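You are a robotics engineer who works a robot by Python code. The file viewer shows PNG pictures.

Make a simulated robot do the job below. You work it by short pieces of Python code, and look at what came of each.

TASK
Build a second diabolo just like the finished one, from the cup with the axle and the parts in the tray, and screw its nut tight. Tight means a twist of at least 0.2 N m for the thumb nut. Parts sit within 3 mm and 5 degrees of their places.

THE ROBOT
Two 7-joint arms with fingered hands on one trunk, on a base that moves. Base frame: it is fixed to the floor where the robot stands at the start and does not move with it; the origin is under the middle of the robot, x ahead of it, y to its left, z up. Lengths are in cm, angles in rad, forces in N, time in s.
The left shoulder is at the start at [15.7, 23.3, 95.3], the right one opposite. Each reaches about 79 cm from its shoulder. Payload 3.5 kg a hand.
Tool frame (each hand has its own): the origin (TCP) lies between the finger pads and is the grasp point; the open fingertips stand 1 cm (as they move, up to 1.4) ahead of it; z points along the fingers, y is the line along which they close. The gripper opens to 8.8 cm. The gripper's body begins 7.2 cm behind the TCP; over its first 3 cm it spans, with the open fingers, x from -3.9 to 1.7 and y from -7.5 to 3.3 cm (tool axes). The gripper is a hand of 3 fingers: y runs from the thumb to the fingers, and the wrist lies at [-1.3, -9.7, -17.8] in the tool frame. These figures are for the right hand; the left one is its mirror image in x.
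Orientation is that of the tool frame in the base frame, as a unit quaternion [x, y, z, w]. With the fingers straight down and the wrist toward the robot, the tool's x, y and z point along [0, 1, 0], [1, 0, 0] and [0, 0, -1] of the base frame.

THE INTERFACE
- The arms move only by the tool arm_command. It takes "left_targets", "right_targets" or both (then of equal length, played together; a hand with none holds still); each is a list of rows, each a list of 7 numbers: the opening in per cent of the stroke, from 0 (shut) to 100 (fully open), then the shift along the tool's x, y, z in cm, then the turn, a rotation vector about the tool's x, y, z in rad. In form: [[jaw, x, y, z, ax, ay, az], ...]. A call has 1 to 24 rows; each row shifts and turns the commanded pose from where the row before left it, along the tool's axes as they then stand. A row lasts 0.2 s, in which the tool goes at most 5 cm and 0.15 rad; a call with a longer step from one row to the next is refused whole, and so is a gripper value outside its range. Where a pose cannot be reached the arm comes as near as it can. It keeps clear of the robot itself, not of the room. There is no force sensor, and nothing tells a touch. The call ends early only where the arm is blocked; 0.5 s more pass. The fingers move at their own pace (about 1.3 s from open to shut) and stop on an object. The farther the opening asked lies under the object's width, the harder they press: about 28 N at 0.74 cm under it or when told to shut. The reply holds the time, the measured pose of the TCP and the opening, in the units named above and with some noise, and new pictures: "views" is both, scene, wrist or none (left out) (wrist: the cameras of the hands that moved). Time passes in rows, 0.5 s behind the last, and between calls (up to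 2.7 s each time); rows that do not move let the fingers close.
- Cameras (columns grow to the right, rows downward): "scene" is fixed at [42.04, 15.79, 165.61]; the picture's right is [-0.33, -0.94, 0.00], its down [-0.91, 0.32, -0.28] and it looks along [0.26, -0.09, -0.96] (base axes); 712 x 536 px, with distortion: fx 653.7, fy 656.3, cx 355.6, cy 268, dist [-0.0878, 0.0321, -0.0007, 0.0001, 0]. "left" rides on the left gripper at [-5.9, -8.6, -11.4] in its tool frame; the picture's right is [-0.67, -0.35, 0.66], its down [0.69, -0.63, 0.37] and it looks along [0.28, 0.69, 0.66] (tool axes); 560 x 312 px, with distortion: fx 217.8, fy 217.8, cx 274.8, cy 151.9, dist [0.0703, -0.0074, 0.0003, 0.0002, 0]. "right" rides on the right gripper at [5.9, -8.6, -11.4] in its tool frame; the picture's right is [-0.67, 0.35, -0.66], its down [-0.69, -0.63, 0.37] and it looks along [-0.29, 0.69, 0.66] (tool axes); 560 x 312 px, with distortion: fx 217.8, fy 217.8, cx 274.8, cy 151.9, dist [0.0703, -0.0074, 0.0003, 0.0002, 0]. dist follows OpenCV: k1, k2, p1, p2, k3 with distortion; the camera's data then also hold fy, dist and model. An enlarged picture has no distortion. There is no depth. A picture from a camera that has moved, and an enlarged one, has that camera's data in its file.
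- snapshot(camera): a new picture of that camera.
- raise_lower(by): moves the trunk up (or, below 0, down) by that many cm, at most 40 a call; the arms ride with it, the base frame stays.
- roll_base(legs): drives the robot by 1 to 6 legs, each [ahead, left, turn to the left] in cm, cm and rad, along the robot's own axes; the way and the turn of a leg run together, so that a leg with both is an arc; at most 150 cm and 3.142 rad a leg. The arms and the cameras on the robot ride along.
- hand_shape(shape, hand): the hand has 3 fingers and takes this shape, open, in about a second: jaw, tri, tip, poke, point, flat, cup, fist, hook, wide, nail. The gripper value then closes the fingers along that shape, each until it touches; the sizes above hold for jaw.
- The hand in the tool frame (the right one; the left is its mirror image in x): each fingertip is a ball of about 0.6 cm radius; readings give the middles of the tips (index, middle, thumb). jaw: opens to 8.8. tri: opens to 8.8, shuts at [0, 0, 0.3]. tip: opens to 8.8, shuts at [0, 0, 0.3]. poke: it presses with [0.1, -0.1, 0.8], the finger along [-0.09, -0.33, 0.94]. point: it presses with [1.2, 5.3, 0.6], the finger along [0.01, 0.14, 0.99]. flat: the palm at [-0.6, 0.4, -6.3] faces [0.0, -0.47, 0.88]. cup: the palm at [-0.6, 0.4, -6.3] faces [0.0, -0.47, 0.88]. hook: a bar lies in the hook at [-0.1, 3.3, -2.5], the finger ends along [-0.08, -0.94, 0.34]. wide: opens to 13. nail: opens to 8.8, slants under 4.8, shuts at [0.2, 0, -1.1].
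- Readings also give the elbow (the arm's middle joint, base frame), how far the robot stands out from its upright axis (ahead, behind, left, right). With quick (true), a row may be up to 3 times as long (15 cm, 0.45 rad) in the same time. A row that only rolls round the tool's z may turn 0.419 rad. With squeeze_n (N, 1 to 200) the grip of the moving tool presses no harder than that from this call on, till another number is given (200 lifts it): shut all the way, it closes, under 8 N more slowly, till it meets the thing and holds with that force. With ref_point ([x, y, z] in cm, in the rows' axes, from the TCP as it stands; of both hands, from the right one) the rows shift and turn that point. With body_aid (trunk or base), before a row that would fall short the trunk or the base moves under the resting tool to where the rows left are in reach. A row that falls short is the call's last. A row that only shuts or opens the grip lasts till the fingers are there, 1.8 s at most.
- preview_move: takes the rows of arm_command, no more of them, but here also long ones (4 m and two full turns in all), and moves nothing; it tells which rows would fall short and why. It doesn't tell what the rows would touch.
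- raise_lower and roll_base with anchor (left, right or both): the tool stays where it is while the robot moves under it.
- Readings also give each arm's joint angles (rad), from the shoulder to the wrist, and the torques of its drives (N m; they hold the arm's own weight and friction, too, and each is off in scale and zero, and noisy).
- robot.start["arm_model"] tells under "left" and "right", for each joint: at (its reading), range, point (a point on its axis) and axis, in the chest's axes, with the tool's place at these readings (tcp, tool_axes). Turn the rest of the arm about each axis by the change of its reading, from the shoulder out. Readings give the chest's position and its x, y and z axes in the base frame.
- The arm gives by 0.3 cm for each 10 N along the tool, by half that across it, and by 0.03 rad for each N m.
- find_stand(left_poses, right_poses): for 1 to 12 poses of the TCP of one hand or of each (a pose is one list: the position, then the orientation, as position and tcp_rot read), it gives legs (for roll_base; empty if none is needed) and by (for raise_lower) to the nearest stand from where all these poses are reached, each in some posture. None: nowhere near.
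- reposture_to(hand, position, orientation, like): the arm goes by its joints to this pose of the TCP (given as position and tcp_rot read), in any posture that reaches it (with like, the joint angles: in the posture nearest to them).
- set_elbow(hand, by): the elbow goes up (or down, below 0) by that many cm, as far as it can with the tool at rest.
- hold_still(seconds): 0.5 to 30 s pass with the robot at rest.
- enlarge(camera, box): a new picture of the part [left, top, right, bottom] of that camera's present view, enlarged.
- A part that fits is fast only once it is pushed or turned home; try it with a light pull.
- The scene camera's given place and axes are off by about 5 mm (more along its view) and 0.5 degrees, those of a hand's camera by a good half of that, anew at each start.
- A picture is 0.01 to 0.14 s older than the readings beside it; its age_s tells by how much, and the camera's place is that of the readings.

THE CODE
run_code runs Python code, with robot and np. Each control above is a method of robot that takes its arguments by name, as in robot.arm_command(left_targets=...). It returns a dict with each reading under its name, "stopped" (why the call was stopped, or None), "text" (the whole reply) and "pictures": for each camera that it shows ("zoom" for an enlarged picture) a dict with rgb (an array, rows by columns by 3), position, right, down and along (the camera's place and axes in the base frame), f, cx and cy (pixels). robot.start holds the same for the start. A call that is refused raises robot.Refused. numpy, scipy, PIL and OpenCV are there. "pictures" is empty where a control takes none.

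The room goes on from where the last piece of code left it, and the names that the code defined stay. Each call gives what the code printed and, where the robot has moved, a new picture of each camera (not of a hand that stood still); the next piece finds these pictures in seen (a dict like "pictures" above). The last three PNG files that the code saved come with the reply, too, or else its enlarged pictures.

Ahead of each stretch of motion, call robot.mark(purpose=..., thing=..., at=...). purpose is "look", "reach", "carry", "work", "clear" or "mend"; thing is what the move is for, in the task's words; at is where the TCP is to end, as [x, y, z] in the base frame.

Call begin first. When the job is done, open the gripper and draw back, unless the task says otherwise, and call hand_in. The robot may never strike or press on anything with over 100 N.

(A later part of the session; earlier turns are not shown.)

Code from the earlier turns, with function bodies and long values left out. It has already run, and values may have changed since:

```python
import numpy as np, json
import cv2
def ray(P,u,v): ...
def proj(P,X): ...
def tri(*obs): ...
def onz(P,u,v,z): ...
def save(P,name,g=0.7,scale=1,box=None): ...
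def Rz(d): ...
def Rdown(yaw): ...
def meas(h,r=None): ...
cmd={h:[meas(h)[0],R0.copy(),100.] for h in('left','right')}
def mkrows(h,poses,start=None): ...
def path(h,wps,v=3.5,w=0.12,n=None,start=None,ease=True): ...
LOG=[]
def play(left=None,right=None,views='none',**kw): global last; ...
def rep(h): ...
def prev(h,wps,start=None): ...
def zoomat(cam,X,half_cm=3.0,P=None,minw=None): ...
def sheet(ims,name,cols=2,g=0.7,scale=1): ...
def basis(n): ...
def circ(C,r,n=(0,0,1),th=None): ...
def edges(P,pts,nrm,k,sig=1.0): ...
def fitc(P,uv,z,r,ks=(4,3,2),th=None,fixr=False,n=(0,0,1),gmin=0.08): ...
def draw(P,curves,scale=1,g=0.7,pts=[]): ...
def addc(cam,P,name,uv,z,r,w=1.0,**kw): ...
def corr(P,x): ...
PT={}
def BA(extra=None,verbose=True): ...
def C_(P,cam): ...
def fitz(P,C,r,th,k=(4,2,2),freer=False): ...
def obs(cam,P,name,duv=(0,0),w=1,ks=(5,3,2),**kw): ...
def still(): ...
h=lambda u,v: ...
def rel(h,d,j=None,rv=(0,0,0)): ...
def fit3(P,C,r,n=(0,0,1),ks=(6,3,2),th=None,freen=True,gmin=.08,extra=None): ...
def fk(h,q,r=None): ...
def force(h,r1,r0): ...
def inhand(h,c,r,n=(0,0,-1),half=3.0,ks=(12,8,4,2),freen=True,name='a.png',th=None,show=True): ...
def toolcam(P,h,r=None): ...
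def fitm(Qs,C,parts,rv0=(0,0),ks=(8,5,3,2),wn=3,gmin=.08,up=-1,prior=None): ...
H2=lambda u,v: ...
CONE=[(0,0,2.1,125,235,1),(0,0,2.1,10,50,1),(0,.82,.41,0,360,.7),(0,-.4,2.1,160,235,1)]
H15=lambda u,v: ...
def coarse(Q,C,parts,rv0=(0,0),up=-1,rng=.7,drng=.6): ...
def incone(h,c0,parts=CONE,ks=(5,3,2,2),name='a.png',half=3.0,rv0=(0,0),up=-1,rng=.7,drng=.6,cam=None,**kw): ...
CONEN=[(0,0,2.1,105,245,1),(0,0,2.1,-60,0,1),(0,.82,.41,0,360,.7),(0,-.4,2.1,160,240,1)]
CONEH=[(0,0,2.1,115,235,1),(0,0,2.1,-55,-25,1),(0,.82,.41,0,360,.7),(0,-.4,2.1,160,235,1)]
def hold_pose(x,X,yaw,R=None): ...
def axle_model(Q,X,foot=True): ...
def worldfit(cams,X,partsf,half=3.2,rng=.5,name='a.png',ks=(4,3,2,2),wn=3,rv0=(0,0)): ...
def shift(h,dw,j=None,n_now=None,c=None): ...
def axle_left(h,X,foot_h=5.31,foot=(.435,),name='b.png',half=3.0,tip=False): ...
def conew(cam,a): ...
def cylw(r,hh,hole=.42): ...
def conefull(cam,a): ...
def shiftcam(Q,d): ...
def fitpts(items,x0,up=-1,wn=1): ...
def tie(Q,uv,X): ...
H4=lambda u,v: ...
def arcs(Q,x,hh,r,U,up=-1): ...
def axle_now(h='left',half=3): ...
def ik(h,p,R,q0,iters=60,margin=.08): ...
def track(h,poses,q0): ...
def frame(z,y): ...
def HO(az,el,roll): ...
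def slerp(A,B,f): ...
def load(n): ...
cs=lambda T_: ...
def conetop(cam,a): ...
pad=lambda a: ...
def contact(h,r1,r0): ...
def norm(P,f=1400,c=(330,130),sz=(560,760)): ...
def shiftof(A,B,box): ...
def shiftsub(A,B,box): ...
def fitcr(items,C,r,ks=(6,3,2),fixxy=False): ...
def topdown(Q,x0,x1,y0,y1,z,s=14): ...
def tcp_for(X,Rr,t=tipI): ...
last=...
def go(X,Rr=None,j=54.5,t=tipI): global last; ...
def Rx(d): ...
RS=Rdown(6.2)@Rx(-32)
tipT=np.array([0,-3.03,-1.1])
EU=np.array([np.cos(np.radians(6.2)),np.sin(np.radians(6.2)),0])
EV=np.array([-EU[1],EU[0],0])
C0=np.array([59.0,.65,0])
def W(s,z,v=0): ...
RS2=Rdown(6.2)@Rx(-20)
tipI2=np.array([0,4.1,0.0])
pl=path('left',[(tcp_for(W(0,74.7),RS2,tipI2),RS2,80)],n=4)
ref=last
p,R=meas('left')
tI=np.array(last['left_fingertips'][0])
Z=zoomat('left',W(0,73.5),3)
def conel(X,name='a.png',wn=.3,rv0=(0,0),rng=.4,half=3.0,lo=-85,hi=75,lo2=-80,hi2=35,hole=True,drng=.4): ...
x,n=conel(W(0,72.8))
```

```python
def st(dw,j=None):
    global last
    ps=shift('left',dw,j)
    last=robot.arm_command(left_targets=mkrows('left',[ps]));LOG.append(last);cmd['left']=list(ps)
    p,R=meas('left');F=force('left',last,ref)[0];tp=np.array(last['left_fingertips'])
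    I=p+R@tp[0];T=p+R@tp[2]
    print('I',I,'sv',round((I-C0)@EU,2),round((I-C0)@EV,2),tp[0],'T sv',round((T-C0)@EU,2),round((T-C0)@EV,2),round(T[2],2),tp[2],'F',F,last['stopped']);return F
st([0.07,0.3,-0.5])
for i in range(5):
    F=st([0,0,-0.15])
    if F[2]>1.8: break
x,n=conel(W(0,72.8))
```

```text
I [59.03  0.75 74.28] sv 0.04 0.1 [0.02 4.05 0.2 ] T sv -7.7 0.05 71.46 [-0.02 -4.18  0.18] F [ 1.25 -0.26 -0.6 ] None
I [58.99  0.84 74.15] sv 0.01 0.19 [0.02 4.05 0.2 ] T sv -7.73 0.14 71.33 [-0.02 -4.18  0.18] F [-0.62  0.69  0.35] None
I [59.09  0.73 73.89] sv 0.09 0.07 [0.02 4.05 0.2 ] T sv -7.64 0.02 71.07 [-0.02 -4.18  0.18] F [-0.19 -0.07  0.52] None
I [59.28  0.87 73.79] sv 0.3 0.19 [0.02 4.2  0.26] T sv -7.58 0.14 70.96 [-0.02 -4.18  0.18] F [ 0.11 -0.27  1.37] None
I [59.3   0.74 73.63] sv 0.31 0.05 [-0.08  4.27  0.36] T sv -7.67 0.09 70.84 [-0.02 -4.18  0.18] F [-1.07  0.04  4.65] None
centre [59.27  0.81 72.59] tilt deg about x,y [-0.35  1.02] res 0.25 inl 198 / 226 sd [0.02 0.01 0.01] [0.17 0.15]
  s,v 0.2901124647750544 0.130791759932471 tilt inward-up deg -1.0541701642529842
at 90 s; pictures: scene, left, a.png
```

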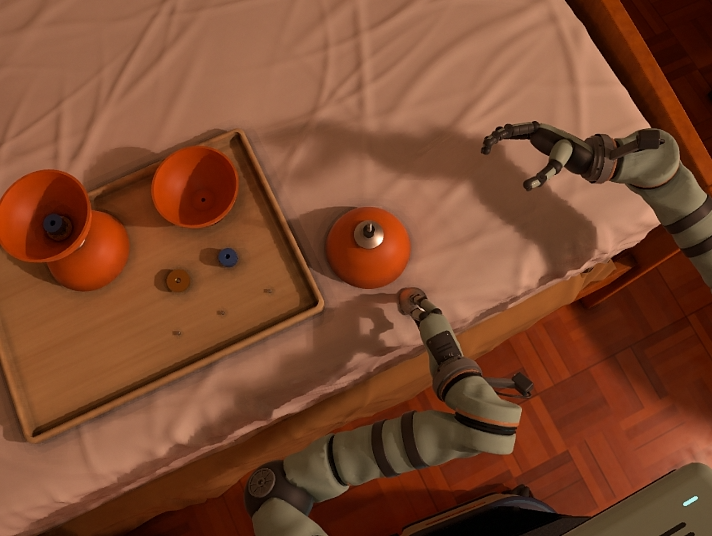

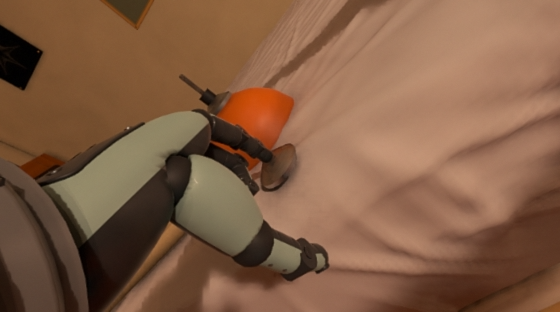

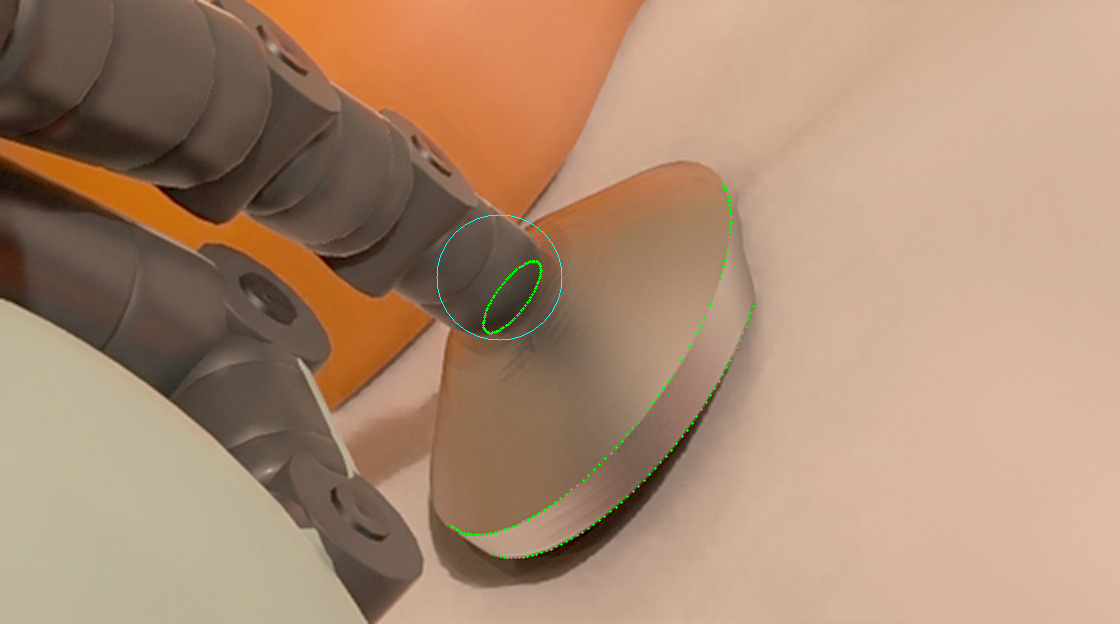

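```python
def dragstep(ds,dz=0):
    F=st(EU*ds+[0,0,dz])
    p,R=meas('left');I=p+R@np.array(last['left_fingertips'][0])
    x,n=conel(np.r_[I[:2],I[2]-1.05],hole=False)
    return F,x,n,I
F,x,n,I=dragstep(-0.5,0.05)
F,x,n,I=dragstep(-0.5,0.0)
```

```text
I [58.99  0.9  73.85] sv 0.02 0.25 [0.12 4.42 0.26] T sv -8.06 0.08 70.92 [-0.02 -4.18  0.18] F [ 2.32 -0.29  2.97] None
centre [58.84  0.67 72.87] tilt deg about x,y [ 0.09 -0.52] res 0.23 inl 128 / 143 sd [0.05 0.03 0.04] [0.15 0.36]
  s,v -0.15211839348215145 0.03789090044981293 tilt inward-up deg 0.5292841275627309
I [58.4   0.63 73.86] sv -0.6 0.04 [-0.03  4.29  0.25] T sv -8.55 0.03 70.95 [-0.02 -4.18  0.18] F [1.65 0.95 5.27] None
centre [58.33  0.66 72.81] tilt deg about x,y [ 0.24 -0.45] res 0.24 inl 130 / 142 sd [0.05 0.03 0.04] [0.14 0.36]
  s,v -0.6612957234618301 0.0784882775413851 tilt inward-up deg 0.47010976976015884
at 91 s; pictures: scene, left, a.png
```

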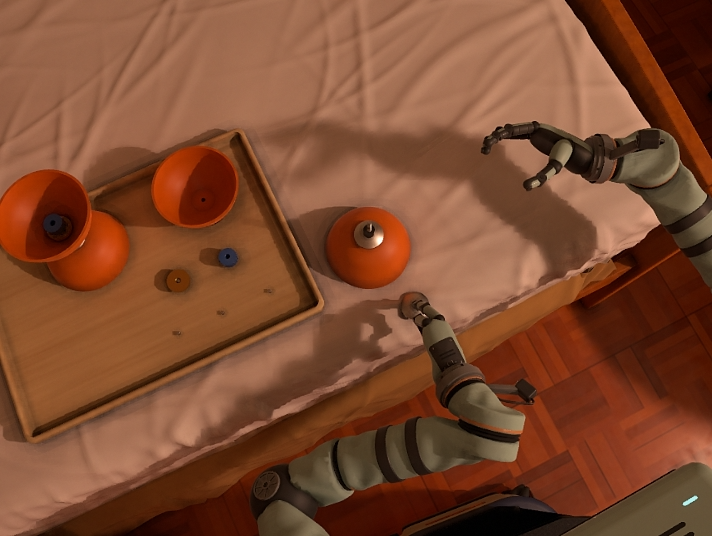

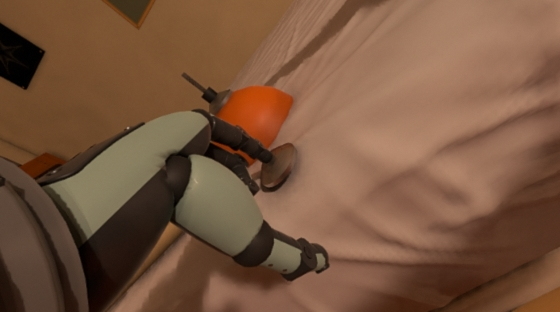

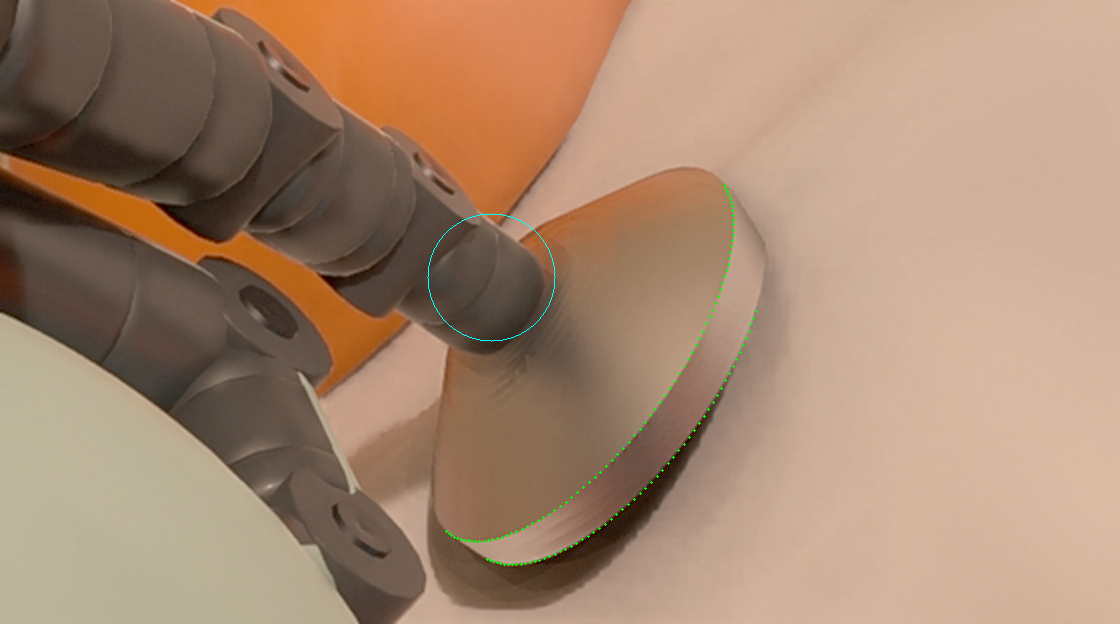

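```python
for i in range(6):
    dz=float(np.clip((F[2]-3.5)*0.025,-.06,.06))
    F,x,n,I=dragstep(-0.5,dz)
    tilt=np.degrees(np.arccos(n[2]))
    if tilt>2.0 or np.linalg.norm((x[:2]-I[:2]))>.5 or abs(x[2]-72.78)>.25: print('check',tilt);break
```

```text
I [57.63  0.46 73.73] sv -1.38 -0.04 [0.04 4.14 0.3 ] T sv -9.21 -0.12 70.92 [-0.02 -4.18  0.18] F [2.76 0.16 5.06] None
centre [57.77  0.55 72.76] tilt deg about x,y [ 0.2  -0.24] res 0.23 inl 134 / 143 sd [0.04 0.02 0.03] [0.14 0.32]
  s,v -1.2345708144119234 0.03439969714887294 tilt inward-up deg 0.2647498978422526
I [57.17  0.63 73.81] sv -1.83 0.17 [0.03 3.94 0.32] T sv -9.48 0.11 71.09 [-0.02 -4.18  0.18] F [2.04 0.06 5.07] None
centre [57.15  0.42 72.83] tilt deg about x,y [ 0.25 -0.41] res 0.24 inl 125 / 142 sd [0.04 0.02 0.03] [0.15 0.3 ]
  s,v -1.8625048624215725 -0.03365622486779741 tilt inward-up deg 0.43223049634820876
I [56.59  0.51 73.75] sv -2.41 0.12 [-0.01  3.89  0.32] T sv -10.03 0.1 71.08 [-0.02 -4.18  0.18] F [ 3.04 -0.57  3.25] None
centre [56.76  0.42 72.78] tilt deg about x,y [ 0.3  -0.74] res 0.24 inl 123 / 143 sd [0.04 0.02 0.03] [0.15 0.32]
  s,v -2.2486422083427344 0.01566762392334835 tilt inward-up deg 0.7699073496757849
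I [56.27  0.53 73.86] sv -2.73 0.18 [0.02 4.09 0.32] T sv -10.53 0.13 71.12 [-0.02 -4.18  0.18] F [1.34 0.12 4.27] None
centre [56.64  0.49 72.85] tilt deg about x,y [  1.5  -10.82] res 0.23 inl 131 / 142 sd [0.04 0.02 0.03] [0.19 0.38]
  s,v -2.3597289011035323 0.09242244295865641 tilt inward-up deg 10.921866315759118
check 10.926756256900303
at 94 s; pictures: scene, left, a.png
```

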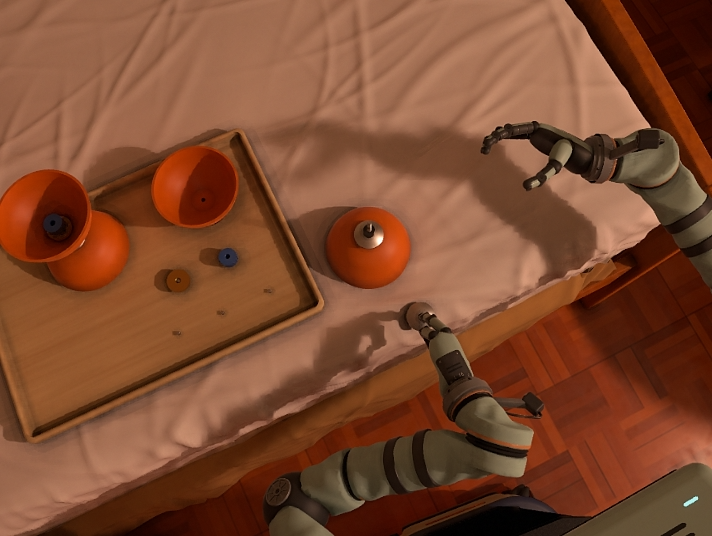

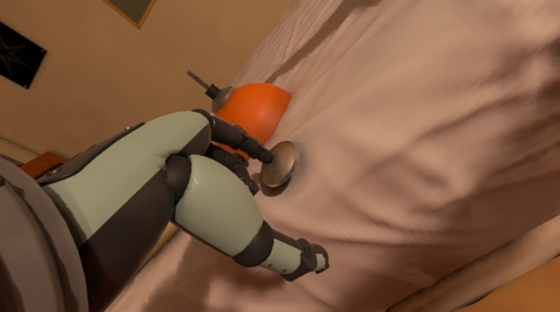

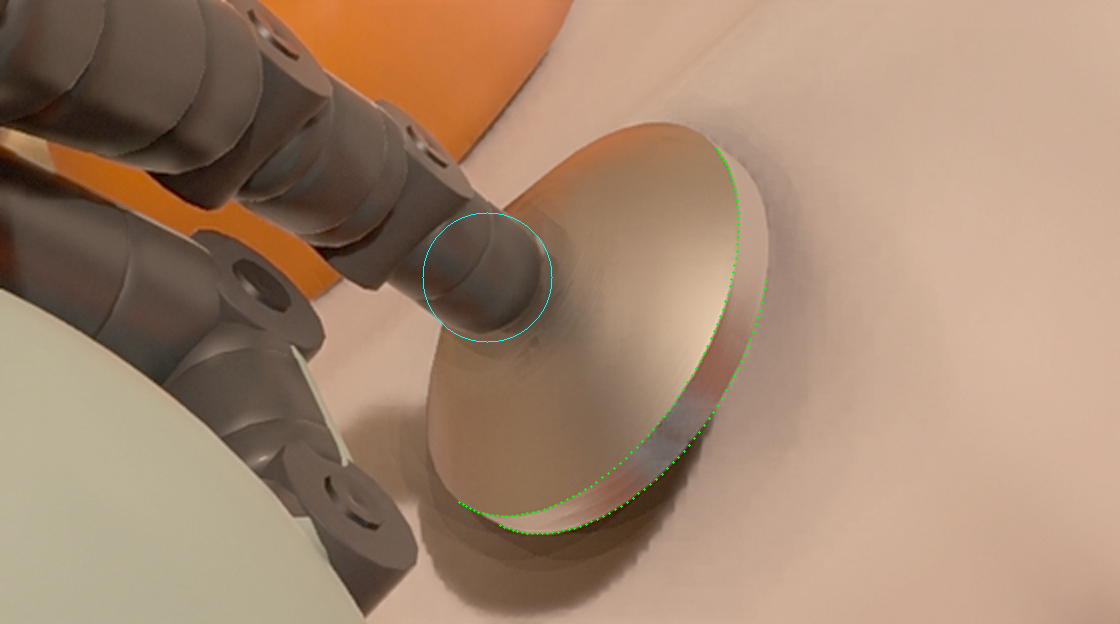

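```python
F,x,n,I=dragstep(+0.6,0.0)
F,x,n,I=dragstep(+0.9,0.0)
Z=zoomat('scene',np.array([62,16,73.5]),7);save(Z,'b.png',.7,2)
Z2=zoomat('right',np.array([63,13,73.5]),6);save(Z2,'c.png',.7,2)
print(PT)
```

```text
I [56.53  0.4  73.95] sv -2.48 0.02 [-0.07  3.88  0.16] T sv -10.04 0.07 71.15 [-0.02 -4.18  0.18] F [ 1.93 -2.16  3.  ] None
centre [56.68  0.31 72.78] tilt deg about x,y [ 0.28 -0.57] res 0.25 inl 126 / 143 sd [0.04 0.02 0.03] [0.15 0.32]
  s,v -2.3420384288726517 -0.09113459394890709 tilt inward-up deg 0.5924677092160316
I [57.55  0.7  73.83] sv -1.43 0.21 [0.   4.04 0.27] T sv -9.18 0.18 71.08 [-0.02 -4.18  0.18] F [ 0.89 -1.02  1.71] None
centre [57.5   0.64 72.82] tilt deg about x,y [ 0.24 -0.47] res 0.25 inl 131 / 142 sd [0.04 0.02 0.03] [0.15 0.33]
  s,v -1.4959331839742513 0.15237460580610157 tilt inward-up deg 0.4962038754059516
{'axle': (array([69.1 ,  3.44, 83.55]), np.float64(6.844635880898611e-17)), 'c1': (array([66.99, 27.56, 74.22]), np.float64(0.4105452244112118)), 'c1rim': (array([66.99, 27.57, 73.41]), np.float64(2.1061374754480604)), 'c2': (array([66.23, 34.55, 74.24]), np.float64(0.4066403569396076)), 'c2rim': (array([66.23, 34.55, 73.41]), np.float64(2.1072489404879544)), 'foot': (array([69.1 ,  3.42, 78.24]), np.float64(0.4363339766292977)), 'nut': (array([74.4 , 24.33, 74.82]), np.float64(1.3026832159771051)), 'spacer': (array([67.8 , 20.08, 74.2 ]), np.float64(0.8005003463817335)), 'washer': (array([73.54, 32.31, 74.22]), np.float64(1.7025552252637668))}
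at 96 s; pictures: scene, left, a.png, b.png, c.png
```

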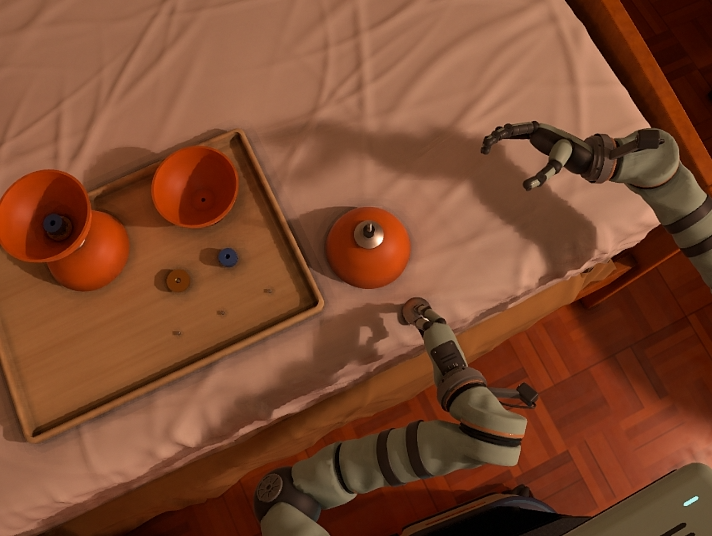

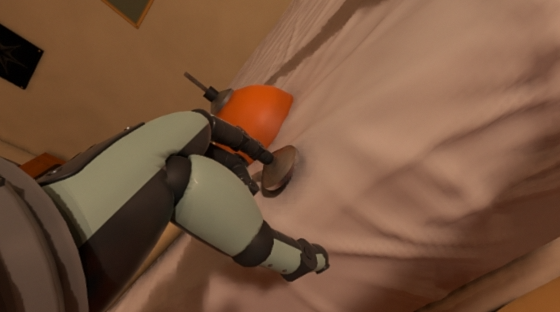

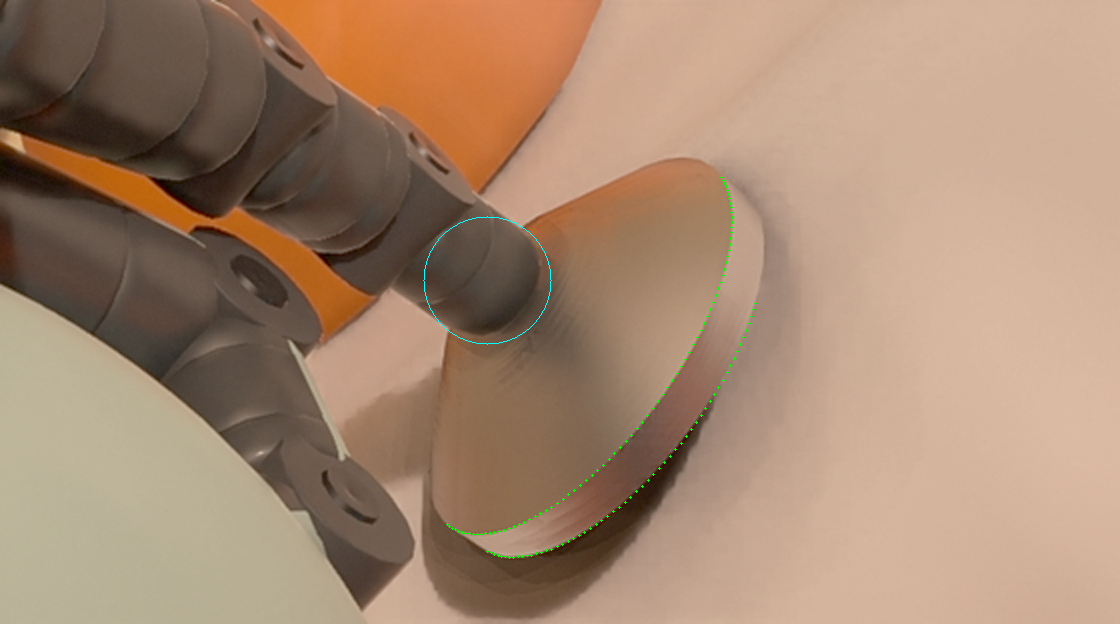

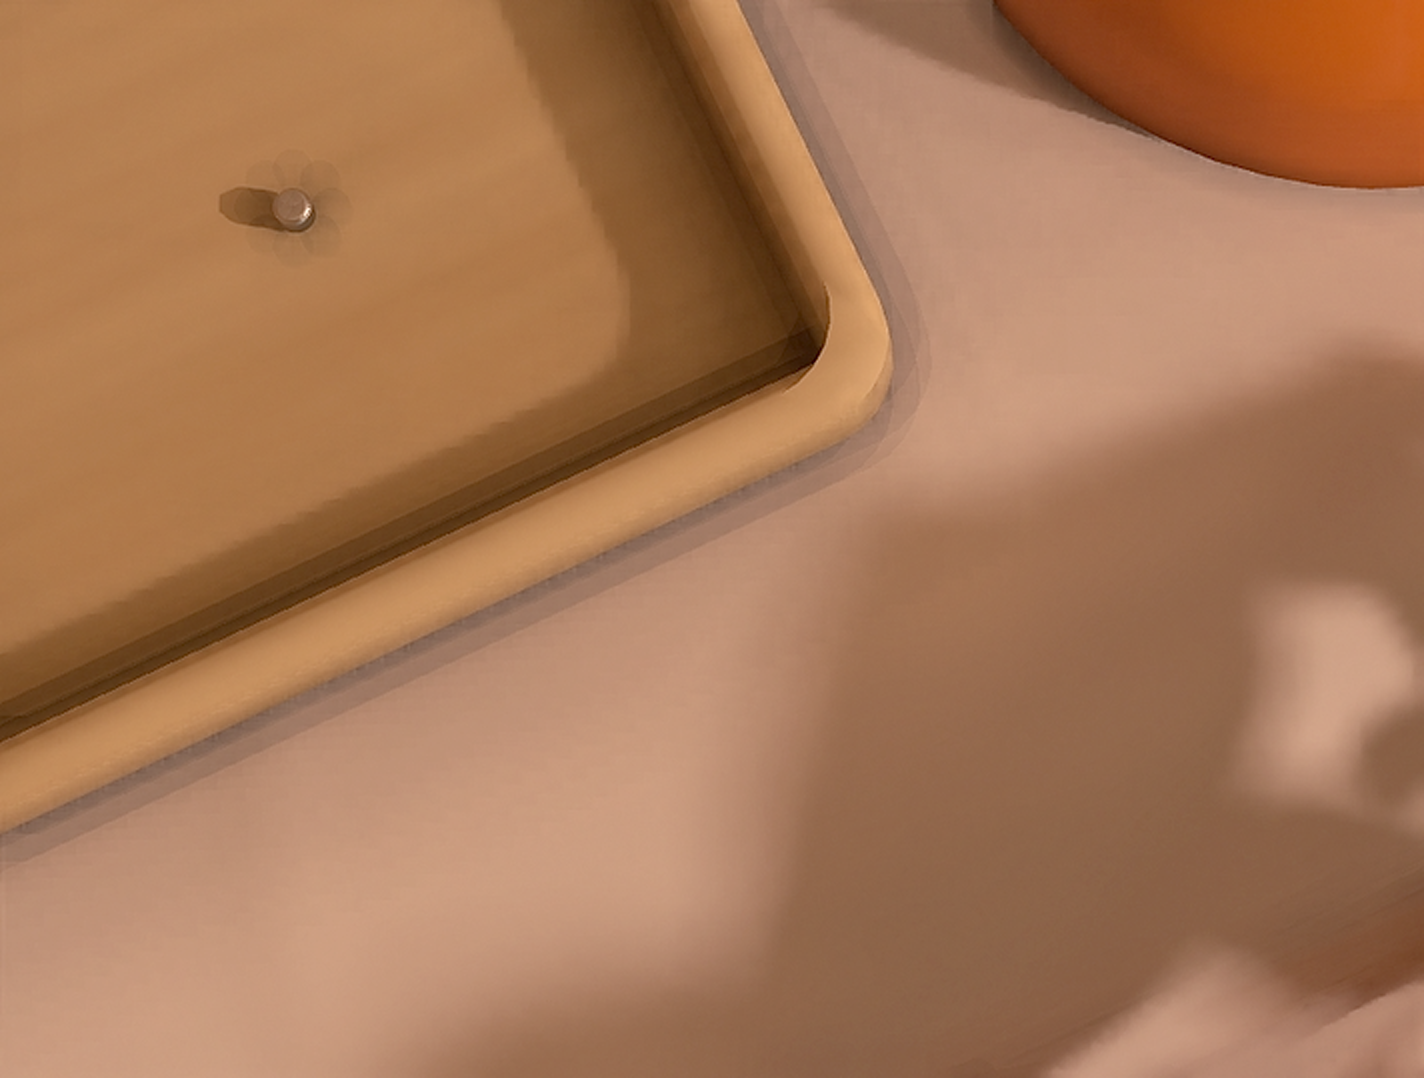

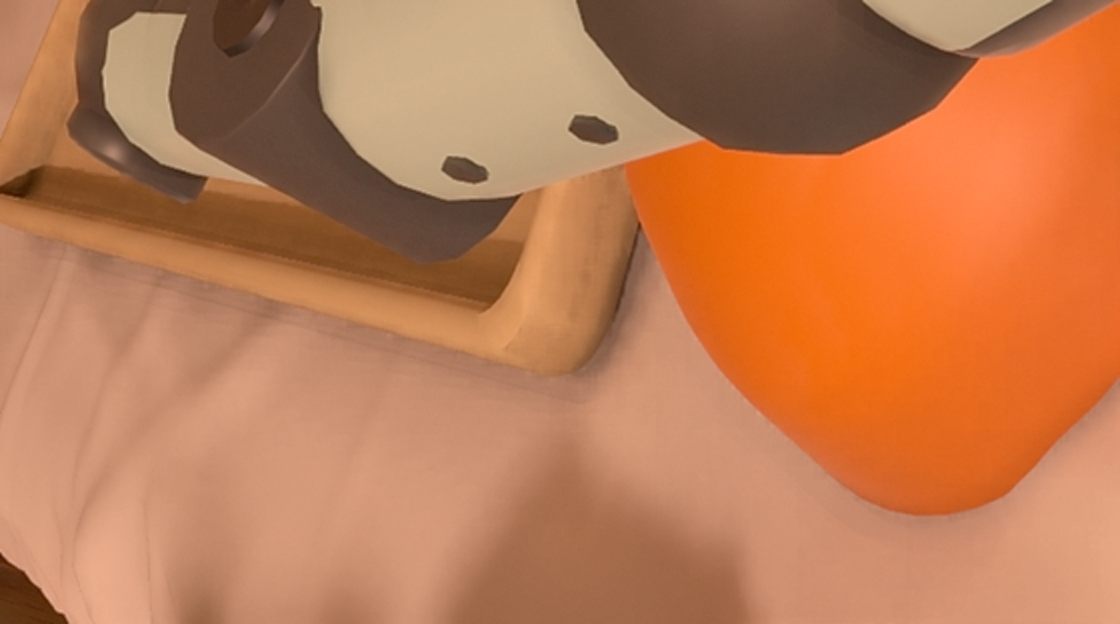

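```python
Qs=C_(Z,'scene');Qr=C_(Z2,'right')
print(tri((Qs,819/2,355/2),(Qr,507/2,297/2)))
print(tri((Qs,785/2,392/2),(Qr,480/2,315/2)))
def sv(X): return np.array([(X-C0)@EU,(X-C0)@EV,X[2]])
for z in (72.6,73.5,74.5,75):
    print(z,[sv(onz(Qs,u/2,v/2,z)) for u,v in[(0,832),(400,640),(840,432),(890,350)]],[sv(onz(Qr,u/2,v/2,z)) for u,v in[(20,228),(500,367)]])
```

```text
(array([63.24, 14.04, 73.81]), [0.15, 0.15])
(array([62.81, 14.61, 73.97]), [0.21, 0.21])
72.6 [array([ 4.92, 25.28, 72.6 ]), array([ 4.99, 19.47, 72.6 ]), array([ 5.01, 12.99, 72.6 ]), array([ 5.75, 11.91, 72.6 ])] [array([ 4.72, 54.61, 72.6 ]), array([ 4.44, 14.71, 72.6 ])]
73.5 [array([ 4.73, 25.2 , 73.5 ]), array([ 4.79, 19.44, 73.5 ]), array([ 4.81, 13.03, 73.5 ]), array([ 5.54, 11.96, 73.5 ])] [array([ 4.64, 51.08, 73.5 ]), array([ 4.37, 12.85, 73.5 ])]
74.5 [array([ 4.51, 25.11, 74.5 ]), array([ 4.57, 19.41, 74.5 ]), array([ 4.59, 13.07, 74.5 ]), array([ 5.31, 12.01, 74.5 ])] [array([ 4.54, 47.16, 74.5 ]), array([ 4.28, 10.78, 74.5 ])]
75 [array([ 4.4 , 25.06, 75.  ]), array([ 4.46, 19.4 , 75.  ]), array([ 4.48, 13.09, 75.  ]), array([ 5.2 , 12.04, 75.  ])] [array([ 4.49, 45.2 , 75.  ]), array([ 4.24,  9.75, 75.  ])]
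at 96 s; pictures: none, as the robot has not moved
```

```python
def slide(s,v,z=73.8,vel=1.0):
    p,R=meas('left');I=p+R@np.array([0,4.05,0.27]);ps=shift('left',W(s,z,v)-I)
    play(left=path('left',[ps],v=vel))
    p,R=meas('left');I=p+R@np.array(last['left_fingertips'][0]);F=force('left',last,ref)[0];print('I',sv(I),'F',F)
    x,n=conel(np.r_[I[:2],I[2]-1.05],hole=False);return F,x,n,I
robot.mark(purpose='mend',thing='second cone',at=list(np.round(tcp_for(W(0.2,73.8,15.8),RS2,tipI2),1)))
prev('left',[(tcp_for(W(0.2,73.8,15.8),RS2,tipI2),RS2,80)])
F,x,n,I=slide(0.1,3.5,73.75)
```

```text
every row is in reach
left fingertips at the last pose, as now bent (base frame): [[57.6, 16.3, 73.7], [52.0, 16.4, 76.1], [49.8, 15.4, 70.9]]
left p [54.81  3.69 72.55] err [-0.1  -0.12  0.27] rot err deg [-0.17 -0.32  0.02] gap 7.04 
  tips [[0.05, 4.19, 0.2], [0.66, -0.33, -3.91], [-0.02, -4.18, 0.18]] 
  q [1.255, 0.548, -0.979, 2.178, 0.969, -2.491, 2.332] elbow [38.93, 30.79, 77.37]
I [ 0.16  3.53 73.82] F [ 0.23 -1.8   3.96]
centre [58.89  4.01 72.86] tilt deg about x,y [ 0.18 -0.35] res 0.24 inl 130 / 142 sd [0.04 0.03 0.04] [0.14 0.34]
  s,v 0.25552140762691755 3.3524741489782683 tilt inward-up deg 0.3703000849988227
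at 97 s; pictures: scene, left, a.png
```

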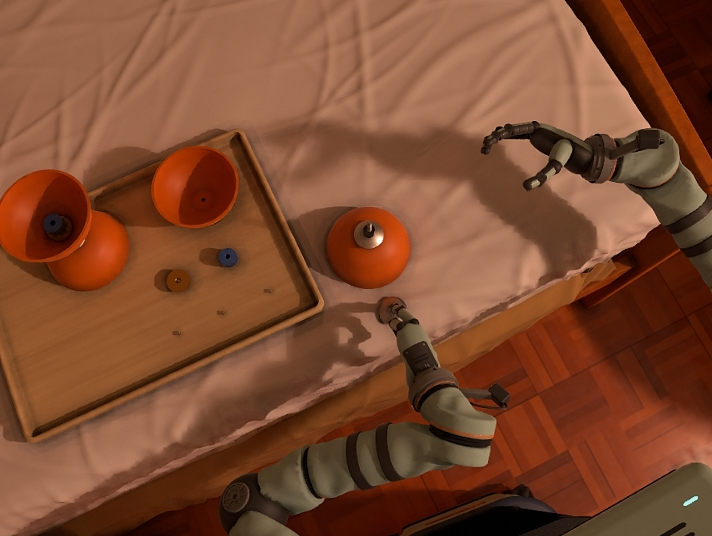

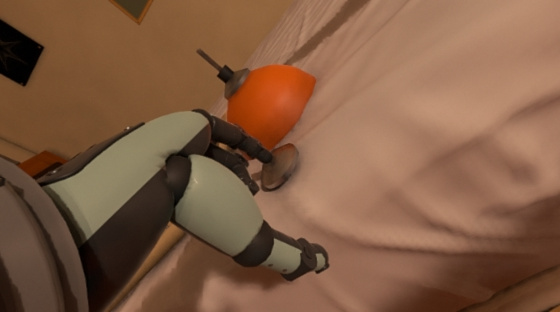

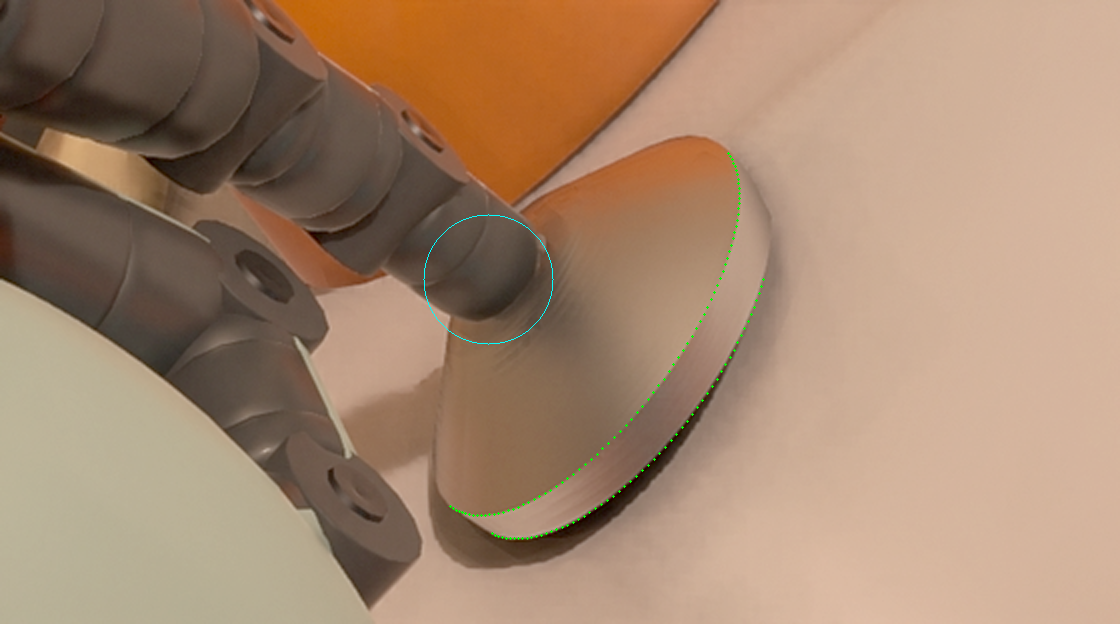

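```python
F,x,n,I=slide(0.3,9.5,73.82,1.3)
if np.linalg.norm(x[:2]-I[:2])<.5 and n[2]>.998:
    F,x,n,I=slide(0.6,15.8,73.82,1.3)
Z=zoomat('left',W(2,73.3,15.8),5);save(Z,'b.png',.7,2)
```

```text
left p [54.41  9.65 72.7 ] err [-0.09 -0.17  0.3 ] rot err deg [-0.17 -0.32  0.02] gap 7.05 
  tips [[-0.01, 3.92, 0.32], [0.66, -0.33, -3.91], [-0.02, -4.18, 0.18]] 
  q [1.192, 0.761, -0.939, 2.325, 0.962, -2.372, 2.276] elbow [37.83, 36.83, 78.8]
I [ 0.2   9.44 73.76] F [-0.13 -2.59  4.6 ]
centre [58.18  9.94 72.8 ] tilt deg about x,y [ 0.01 -0.19] res 0.23 inl 132 / 142 sd [0.04 0.02 0.03] [0.15 0.32]
  s,v 0.1848954386187046 9.323628428540726 tilt inward-up deg 0.19008824762258802
left p [53.89 15.95 72.53] err [-0.22 -0.21  0.17] rot err deg [-0.09 -0.4   0.04] gap 7.15 
  tips [[0.06, 4.19, 0.33], [0.66, -0.33, -3.91], [-0.02, -4.18, 0.18]] 
  q [1.112, 1.026, -0.899, 2.433, 0.881, -2.117, 2.18] elbow [34.43, 43.91, 82.08]
I [ 0.61 15.83 73.68] F [-1.33 -3.95  7.38]
centre [57.93 16.14 72.76] tilt deg about x,y [-0.05 -0.05] res 0.24 inl 134 / 143 sd [0.04 0.02 0.03] [0.14 0.32]
  s,v 0.6088178477623573 15.519584478423747 tilt inward-up deg 0.04007011863695136
at 101 s; pictures: scene, left, a.png, b.png
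```

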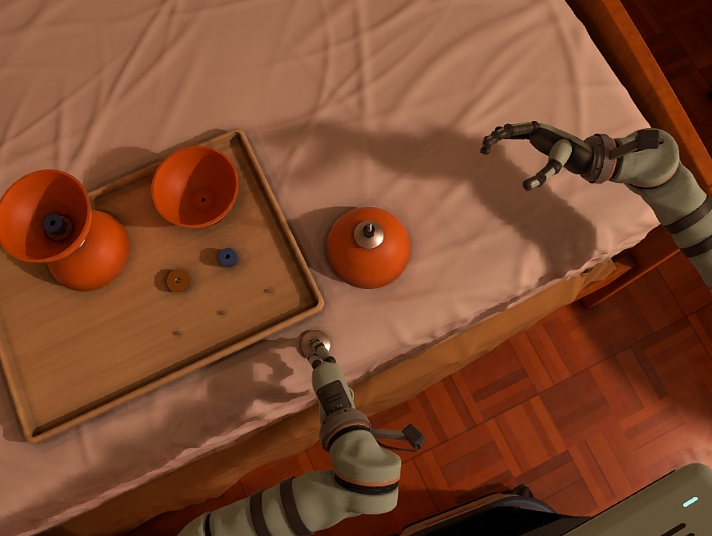

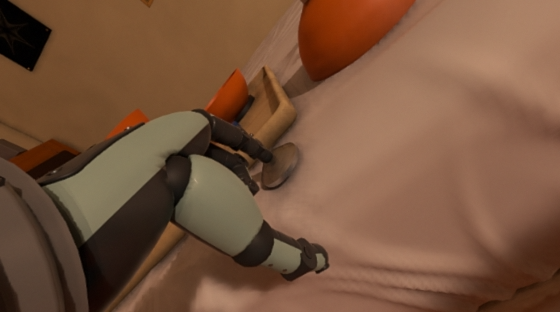

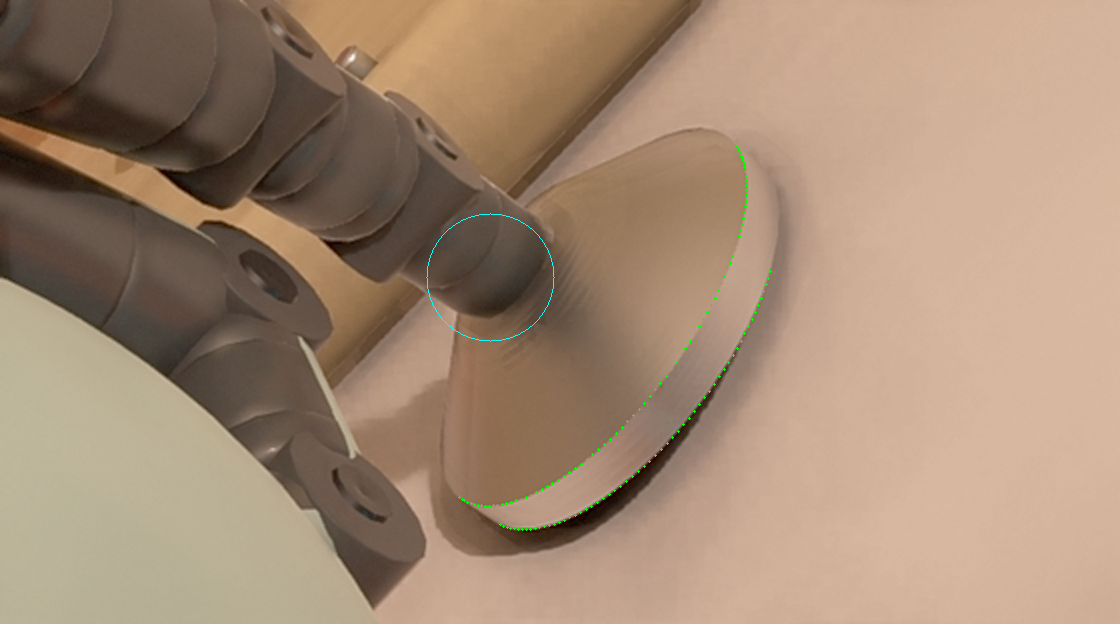

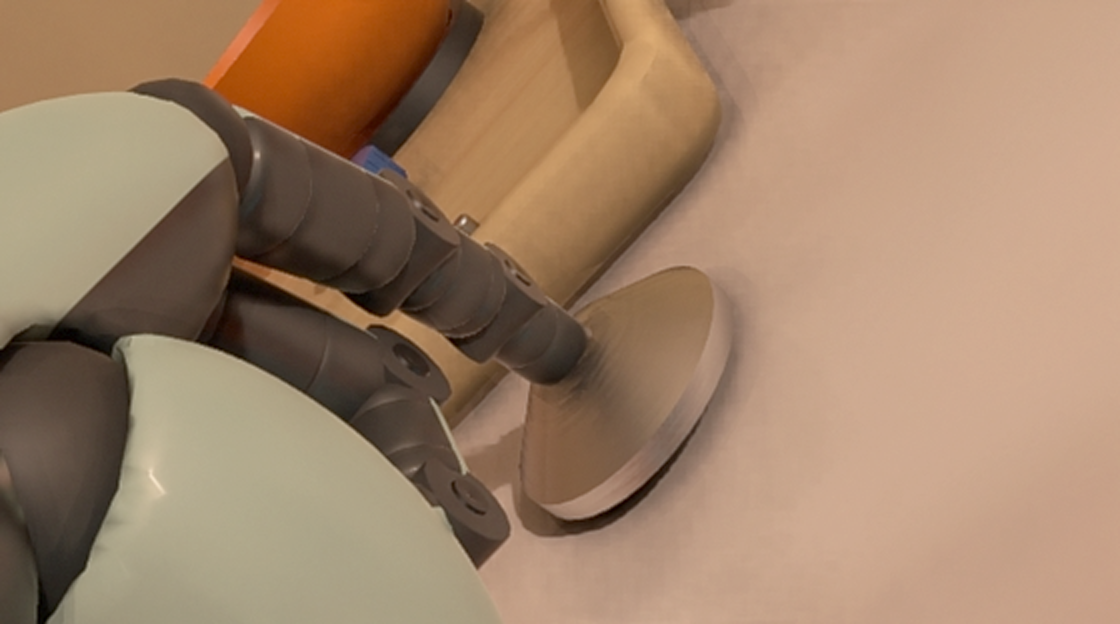

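```python
RT=lambda d: Rdown(6.2)@Rx(-d)
tipN=np.array([0,1.66,-1.1])
A=(tcp_for(W(0.7,74.9,15.6),RT(5),np.array([0,4.1,.2])),RT(5),80)
B=(tcp_for(W(0.7,75.9,15.6),RT(4),tipN),RT(4),24)
Cc=(tcp_for(W(0.7,74.7,15.6),RT(4),tipN),RT(4),24)
print(A[0],B[0],Cc[0])
robot.mark(purpose='mend',thing='second cone',at=list(np.round(Cc[0],1)))
up=shift('left',[0,0,.7])
pl=[up]+path('left',[A],start=up,n=3,ease=False)+path('left',[B],start=A,n=4,ease=False)+[B]+path('left',[Cc],start=B,n=2,ease=False)
prev('left',pl)
play(left=pl,squeeze_n=28)
ref=last
p,R=meas('left');tp=np.array(last['left_fingertips']);print(sv(p+R@tp[0]),sv(p+R@tp[2]))
x,n=conel(W(.6,72.8,15.5),hole=False,lo=-60,hi=70,lo2=-60)
Z=zoomat('left',W(1,74,15.8),5);save(Z,'b.png',.7,2)
```

```text
[53.93 15.79 74.74] [56.44 16.06 74.69] [56.44 16.06 73.49]
every row is in reach
left fingertips at the last pose, as now bent (base frame): [[60.6, 16.4, 73.6], [55.8, 16.5, 77.5], [52.2, 15.5, 73.1]]
left p [56.34 15.81 73.52] err [-0.1  -0.25  0.03] rot err deg [-0.2  -0.23 -0.12] gap 2.09 
  tips [[-0.21, 1.61, -1.0], [0.66, -0.26, -3.96], [-0.19, -1.75, -1.25]] 
  q [1.237, 1.014, -0.763, 2.241, 1.325, -2.089, 2.047] elbow [36.5, 42.66, 84.57]
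[ 0.52 15.15 74.64] [-2.84 15.18 74.64]
centre [58.17 16.55 72.28] tilt deg about x,y [-1.81 -1.67] res 0.24 inl 85 / 106 sd [0.09 0.05 0.14] [0.9  0.63]
  s,v 0.8909889128920794 15.89242519177459 tilt inward-up deg 1.4647381199456955
at 104 s; pictures: scene, left, a.png, b.png
```

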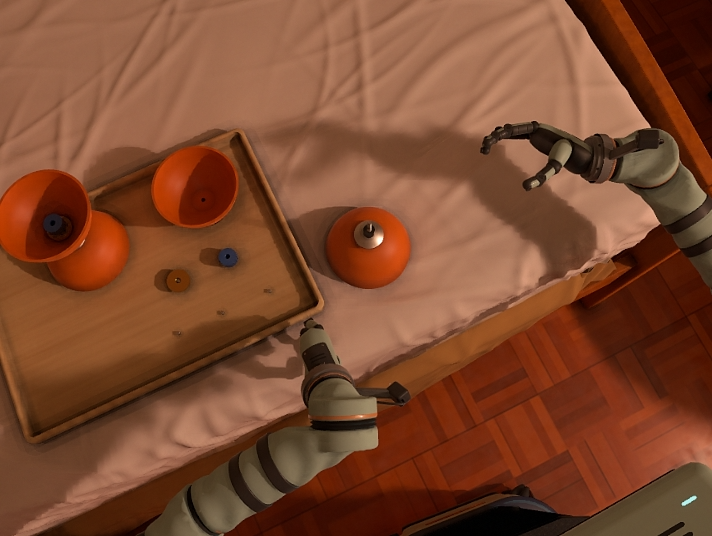

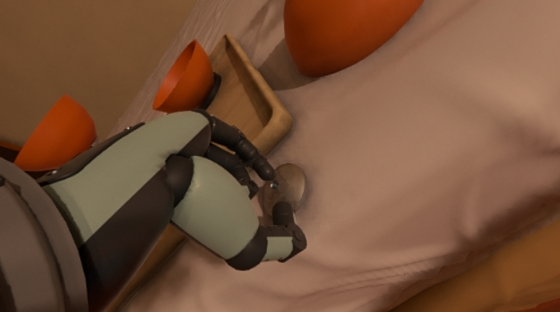

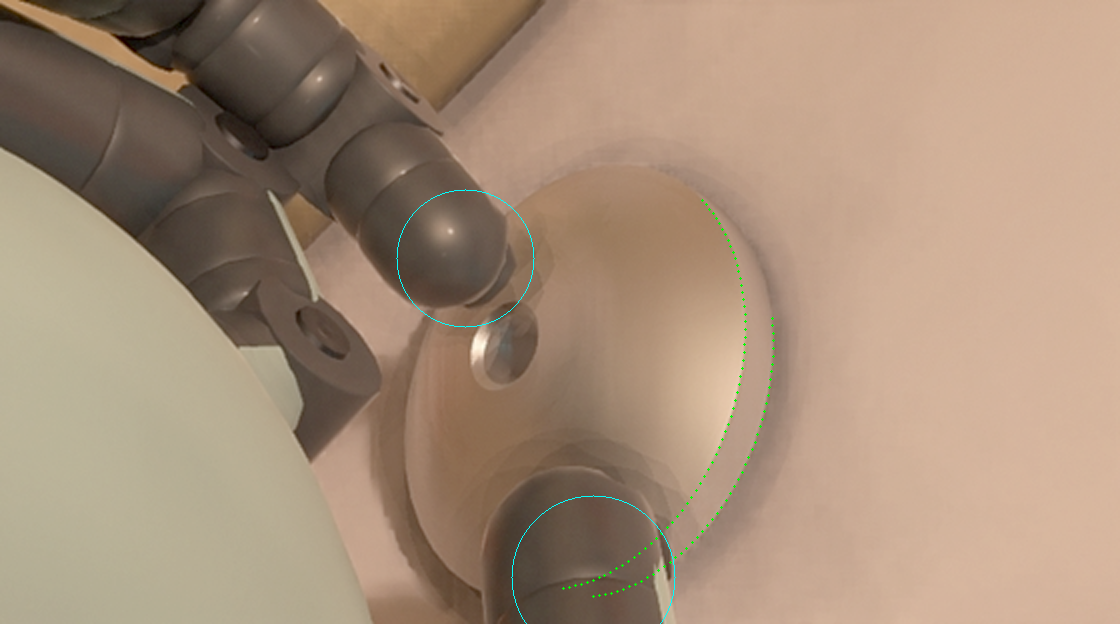

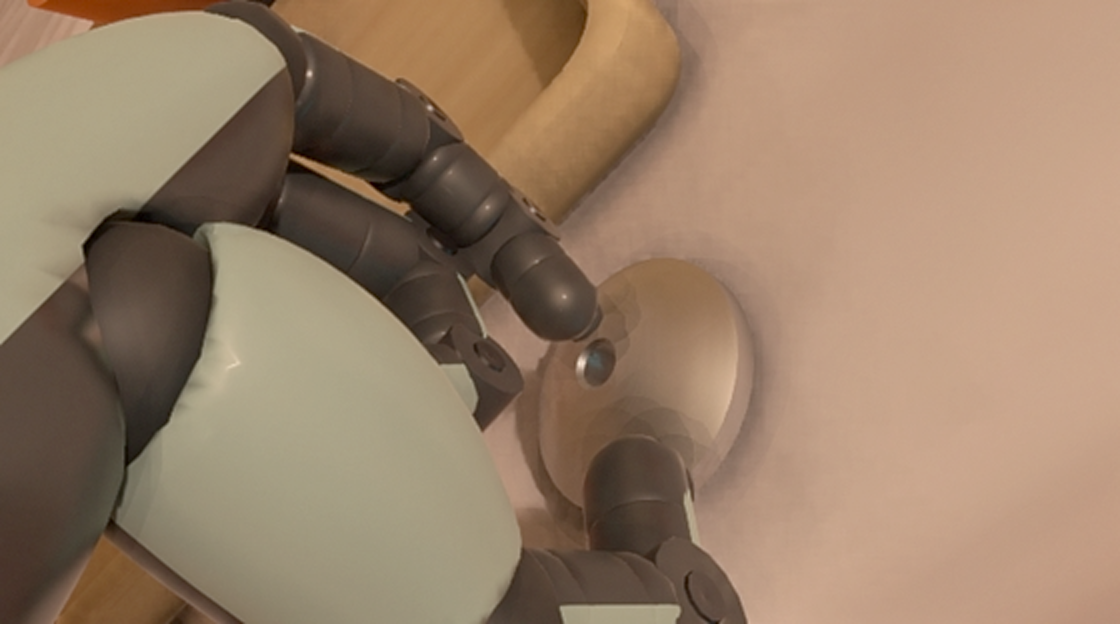

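```python
x,n=conel(W(.65,72.77,15.5),hole=True,lo=-5,hi=100,lo2=-5,hi2=70,wn=30,drng=.2)
Q=C_(Z,'left')
print([sv(onz(Q,u/2,v/2,72.8)) for u,v in[(565,215),(640,135),(483,300)]])
```

```text
centre [57.88 16.4  72.69] tilt deg about x,y [ 0.46 -1.28] res 0.19 inl 151 / 178 sd [0.02 0.01 0.02] [0.23 0.27]
  s,v 0.5828384733065581 15.780342800333965 tilt inward-up deg 1.3178699500222595
[array([ 4.58, 15.56, 72.8 ]), array([ 4.64, 13.47, 72.8 ]), array([ 4.56, 17.98, 72.8 ])]
at 104 s; pictures: a.png
```

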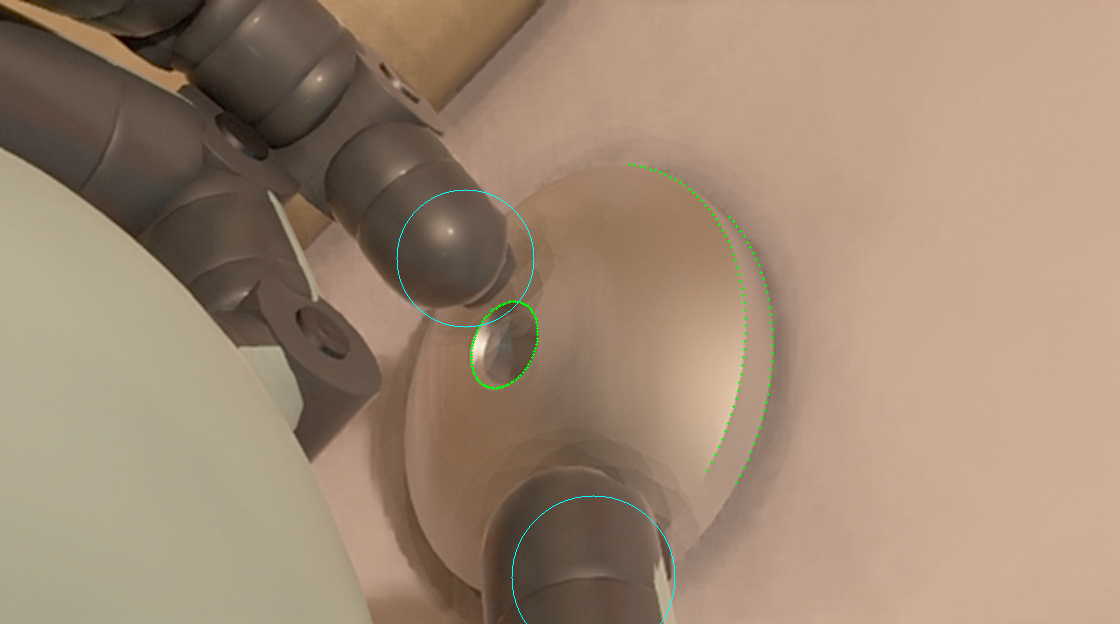

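```python
st(EU*(-0.2)+EV*0.5+[0,0,-0.3],29)
ref=last
for i in range(6):
    F=st([0,0,-0.25 if i<1 else -0.13])
    if F[2]>2: break
x,n=conel(W(.6,72.77,15.7),hole=False,lo=-5,hi=100,lo2=-5,hi2=70,wn=30,drng=.2)
```

```text
I [57.97 16.4  74.44] sv 0.68 15.77 [-0.21  1.79 -1.  ] T sv -2.97 15.91 74.37 [-0.09 -1.86 -1.2 ] F [-0.41 -0.09  0.11] None
I [57.99 16.36 74.22] sv 0.69 15.73 [-0.21  1.79 -1.  ] T sv -2.96 15.85 74.15 [-0.09 -1.86 -1.2 ] F [ 1.02  0.04 -1.44] None
I [57.81 16.44 73.95] sv 0.52 15.82 [-0.21  1.79 -1.  ] T sv -3.13 15.95 73.88 [-0.09 -1.86 -1.2 ] F [ 0.79 -0.1  -0.35] None
I [57.93 16.26 73.83] sv 0.62 15.64 [-0.24  1.84 -0.92] T sv -3.09 15.8 73.83 [-0.09 -1.86 -1.2 ] F [ 1.02 -0.26  0.32] None
I [57.86 16.29 74.04] sv 0.56 15.67 [-0.26  1.83 -1.08] T sv -3.13 15.85 73.88 [-0.09 -1.86 -1.2 ] F [ 0.86 -0.57  0.69] None
I [57.96 16.48 73.93] sv 0.67 15.85 [-0.12  1.83 -1.09] T sv -3.02 15.89 73.77 [-0.09 -1.86 -1.2 ] F [ 0.61 -0.43  3.6 ] None
centre [57.43 16.24 73.22] tilt deg about x,y [ 3.82 -0.81] res 0.13 inl 82 / 94 sd [0.13 0.06 0.17] [0.89 0.5 ]
  s,v 0.1207584281223451 15.670022061313086 tilt inward-up deg 1.2169621495937786
at 108 s; pictures: scene, left, a.png
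```

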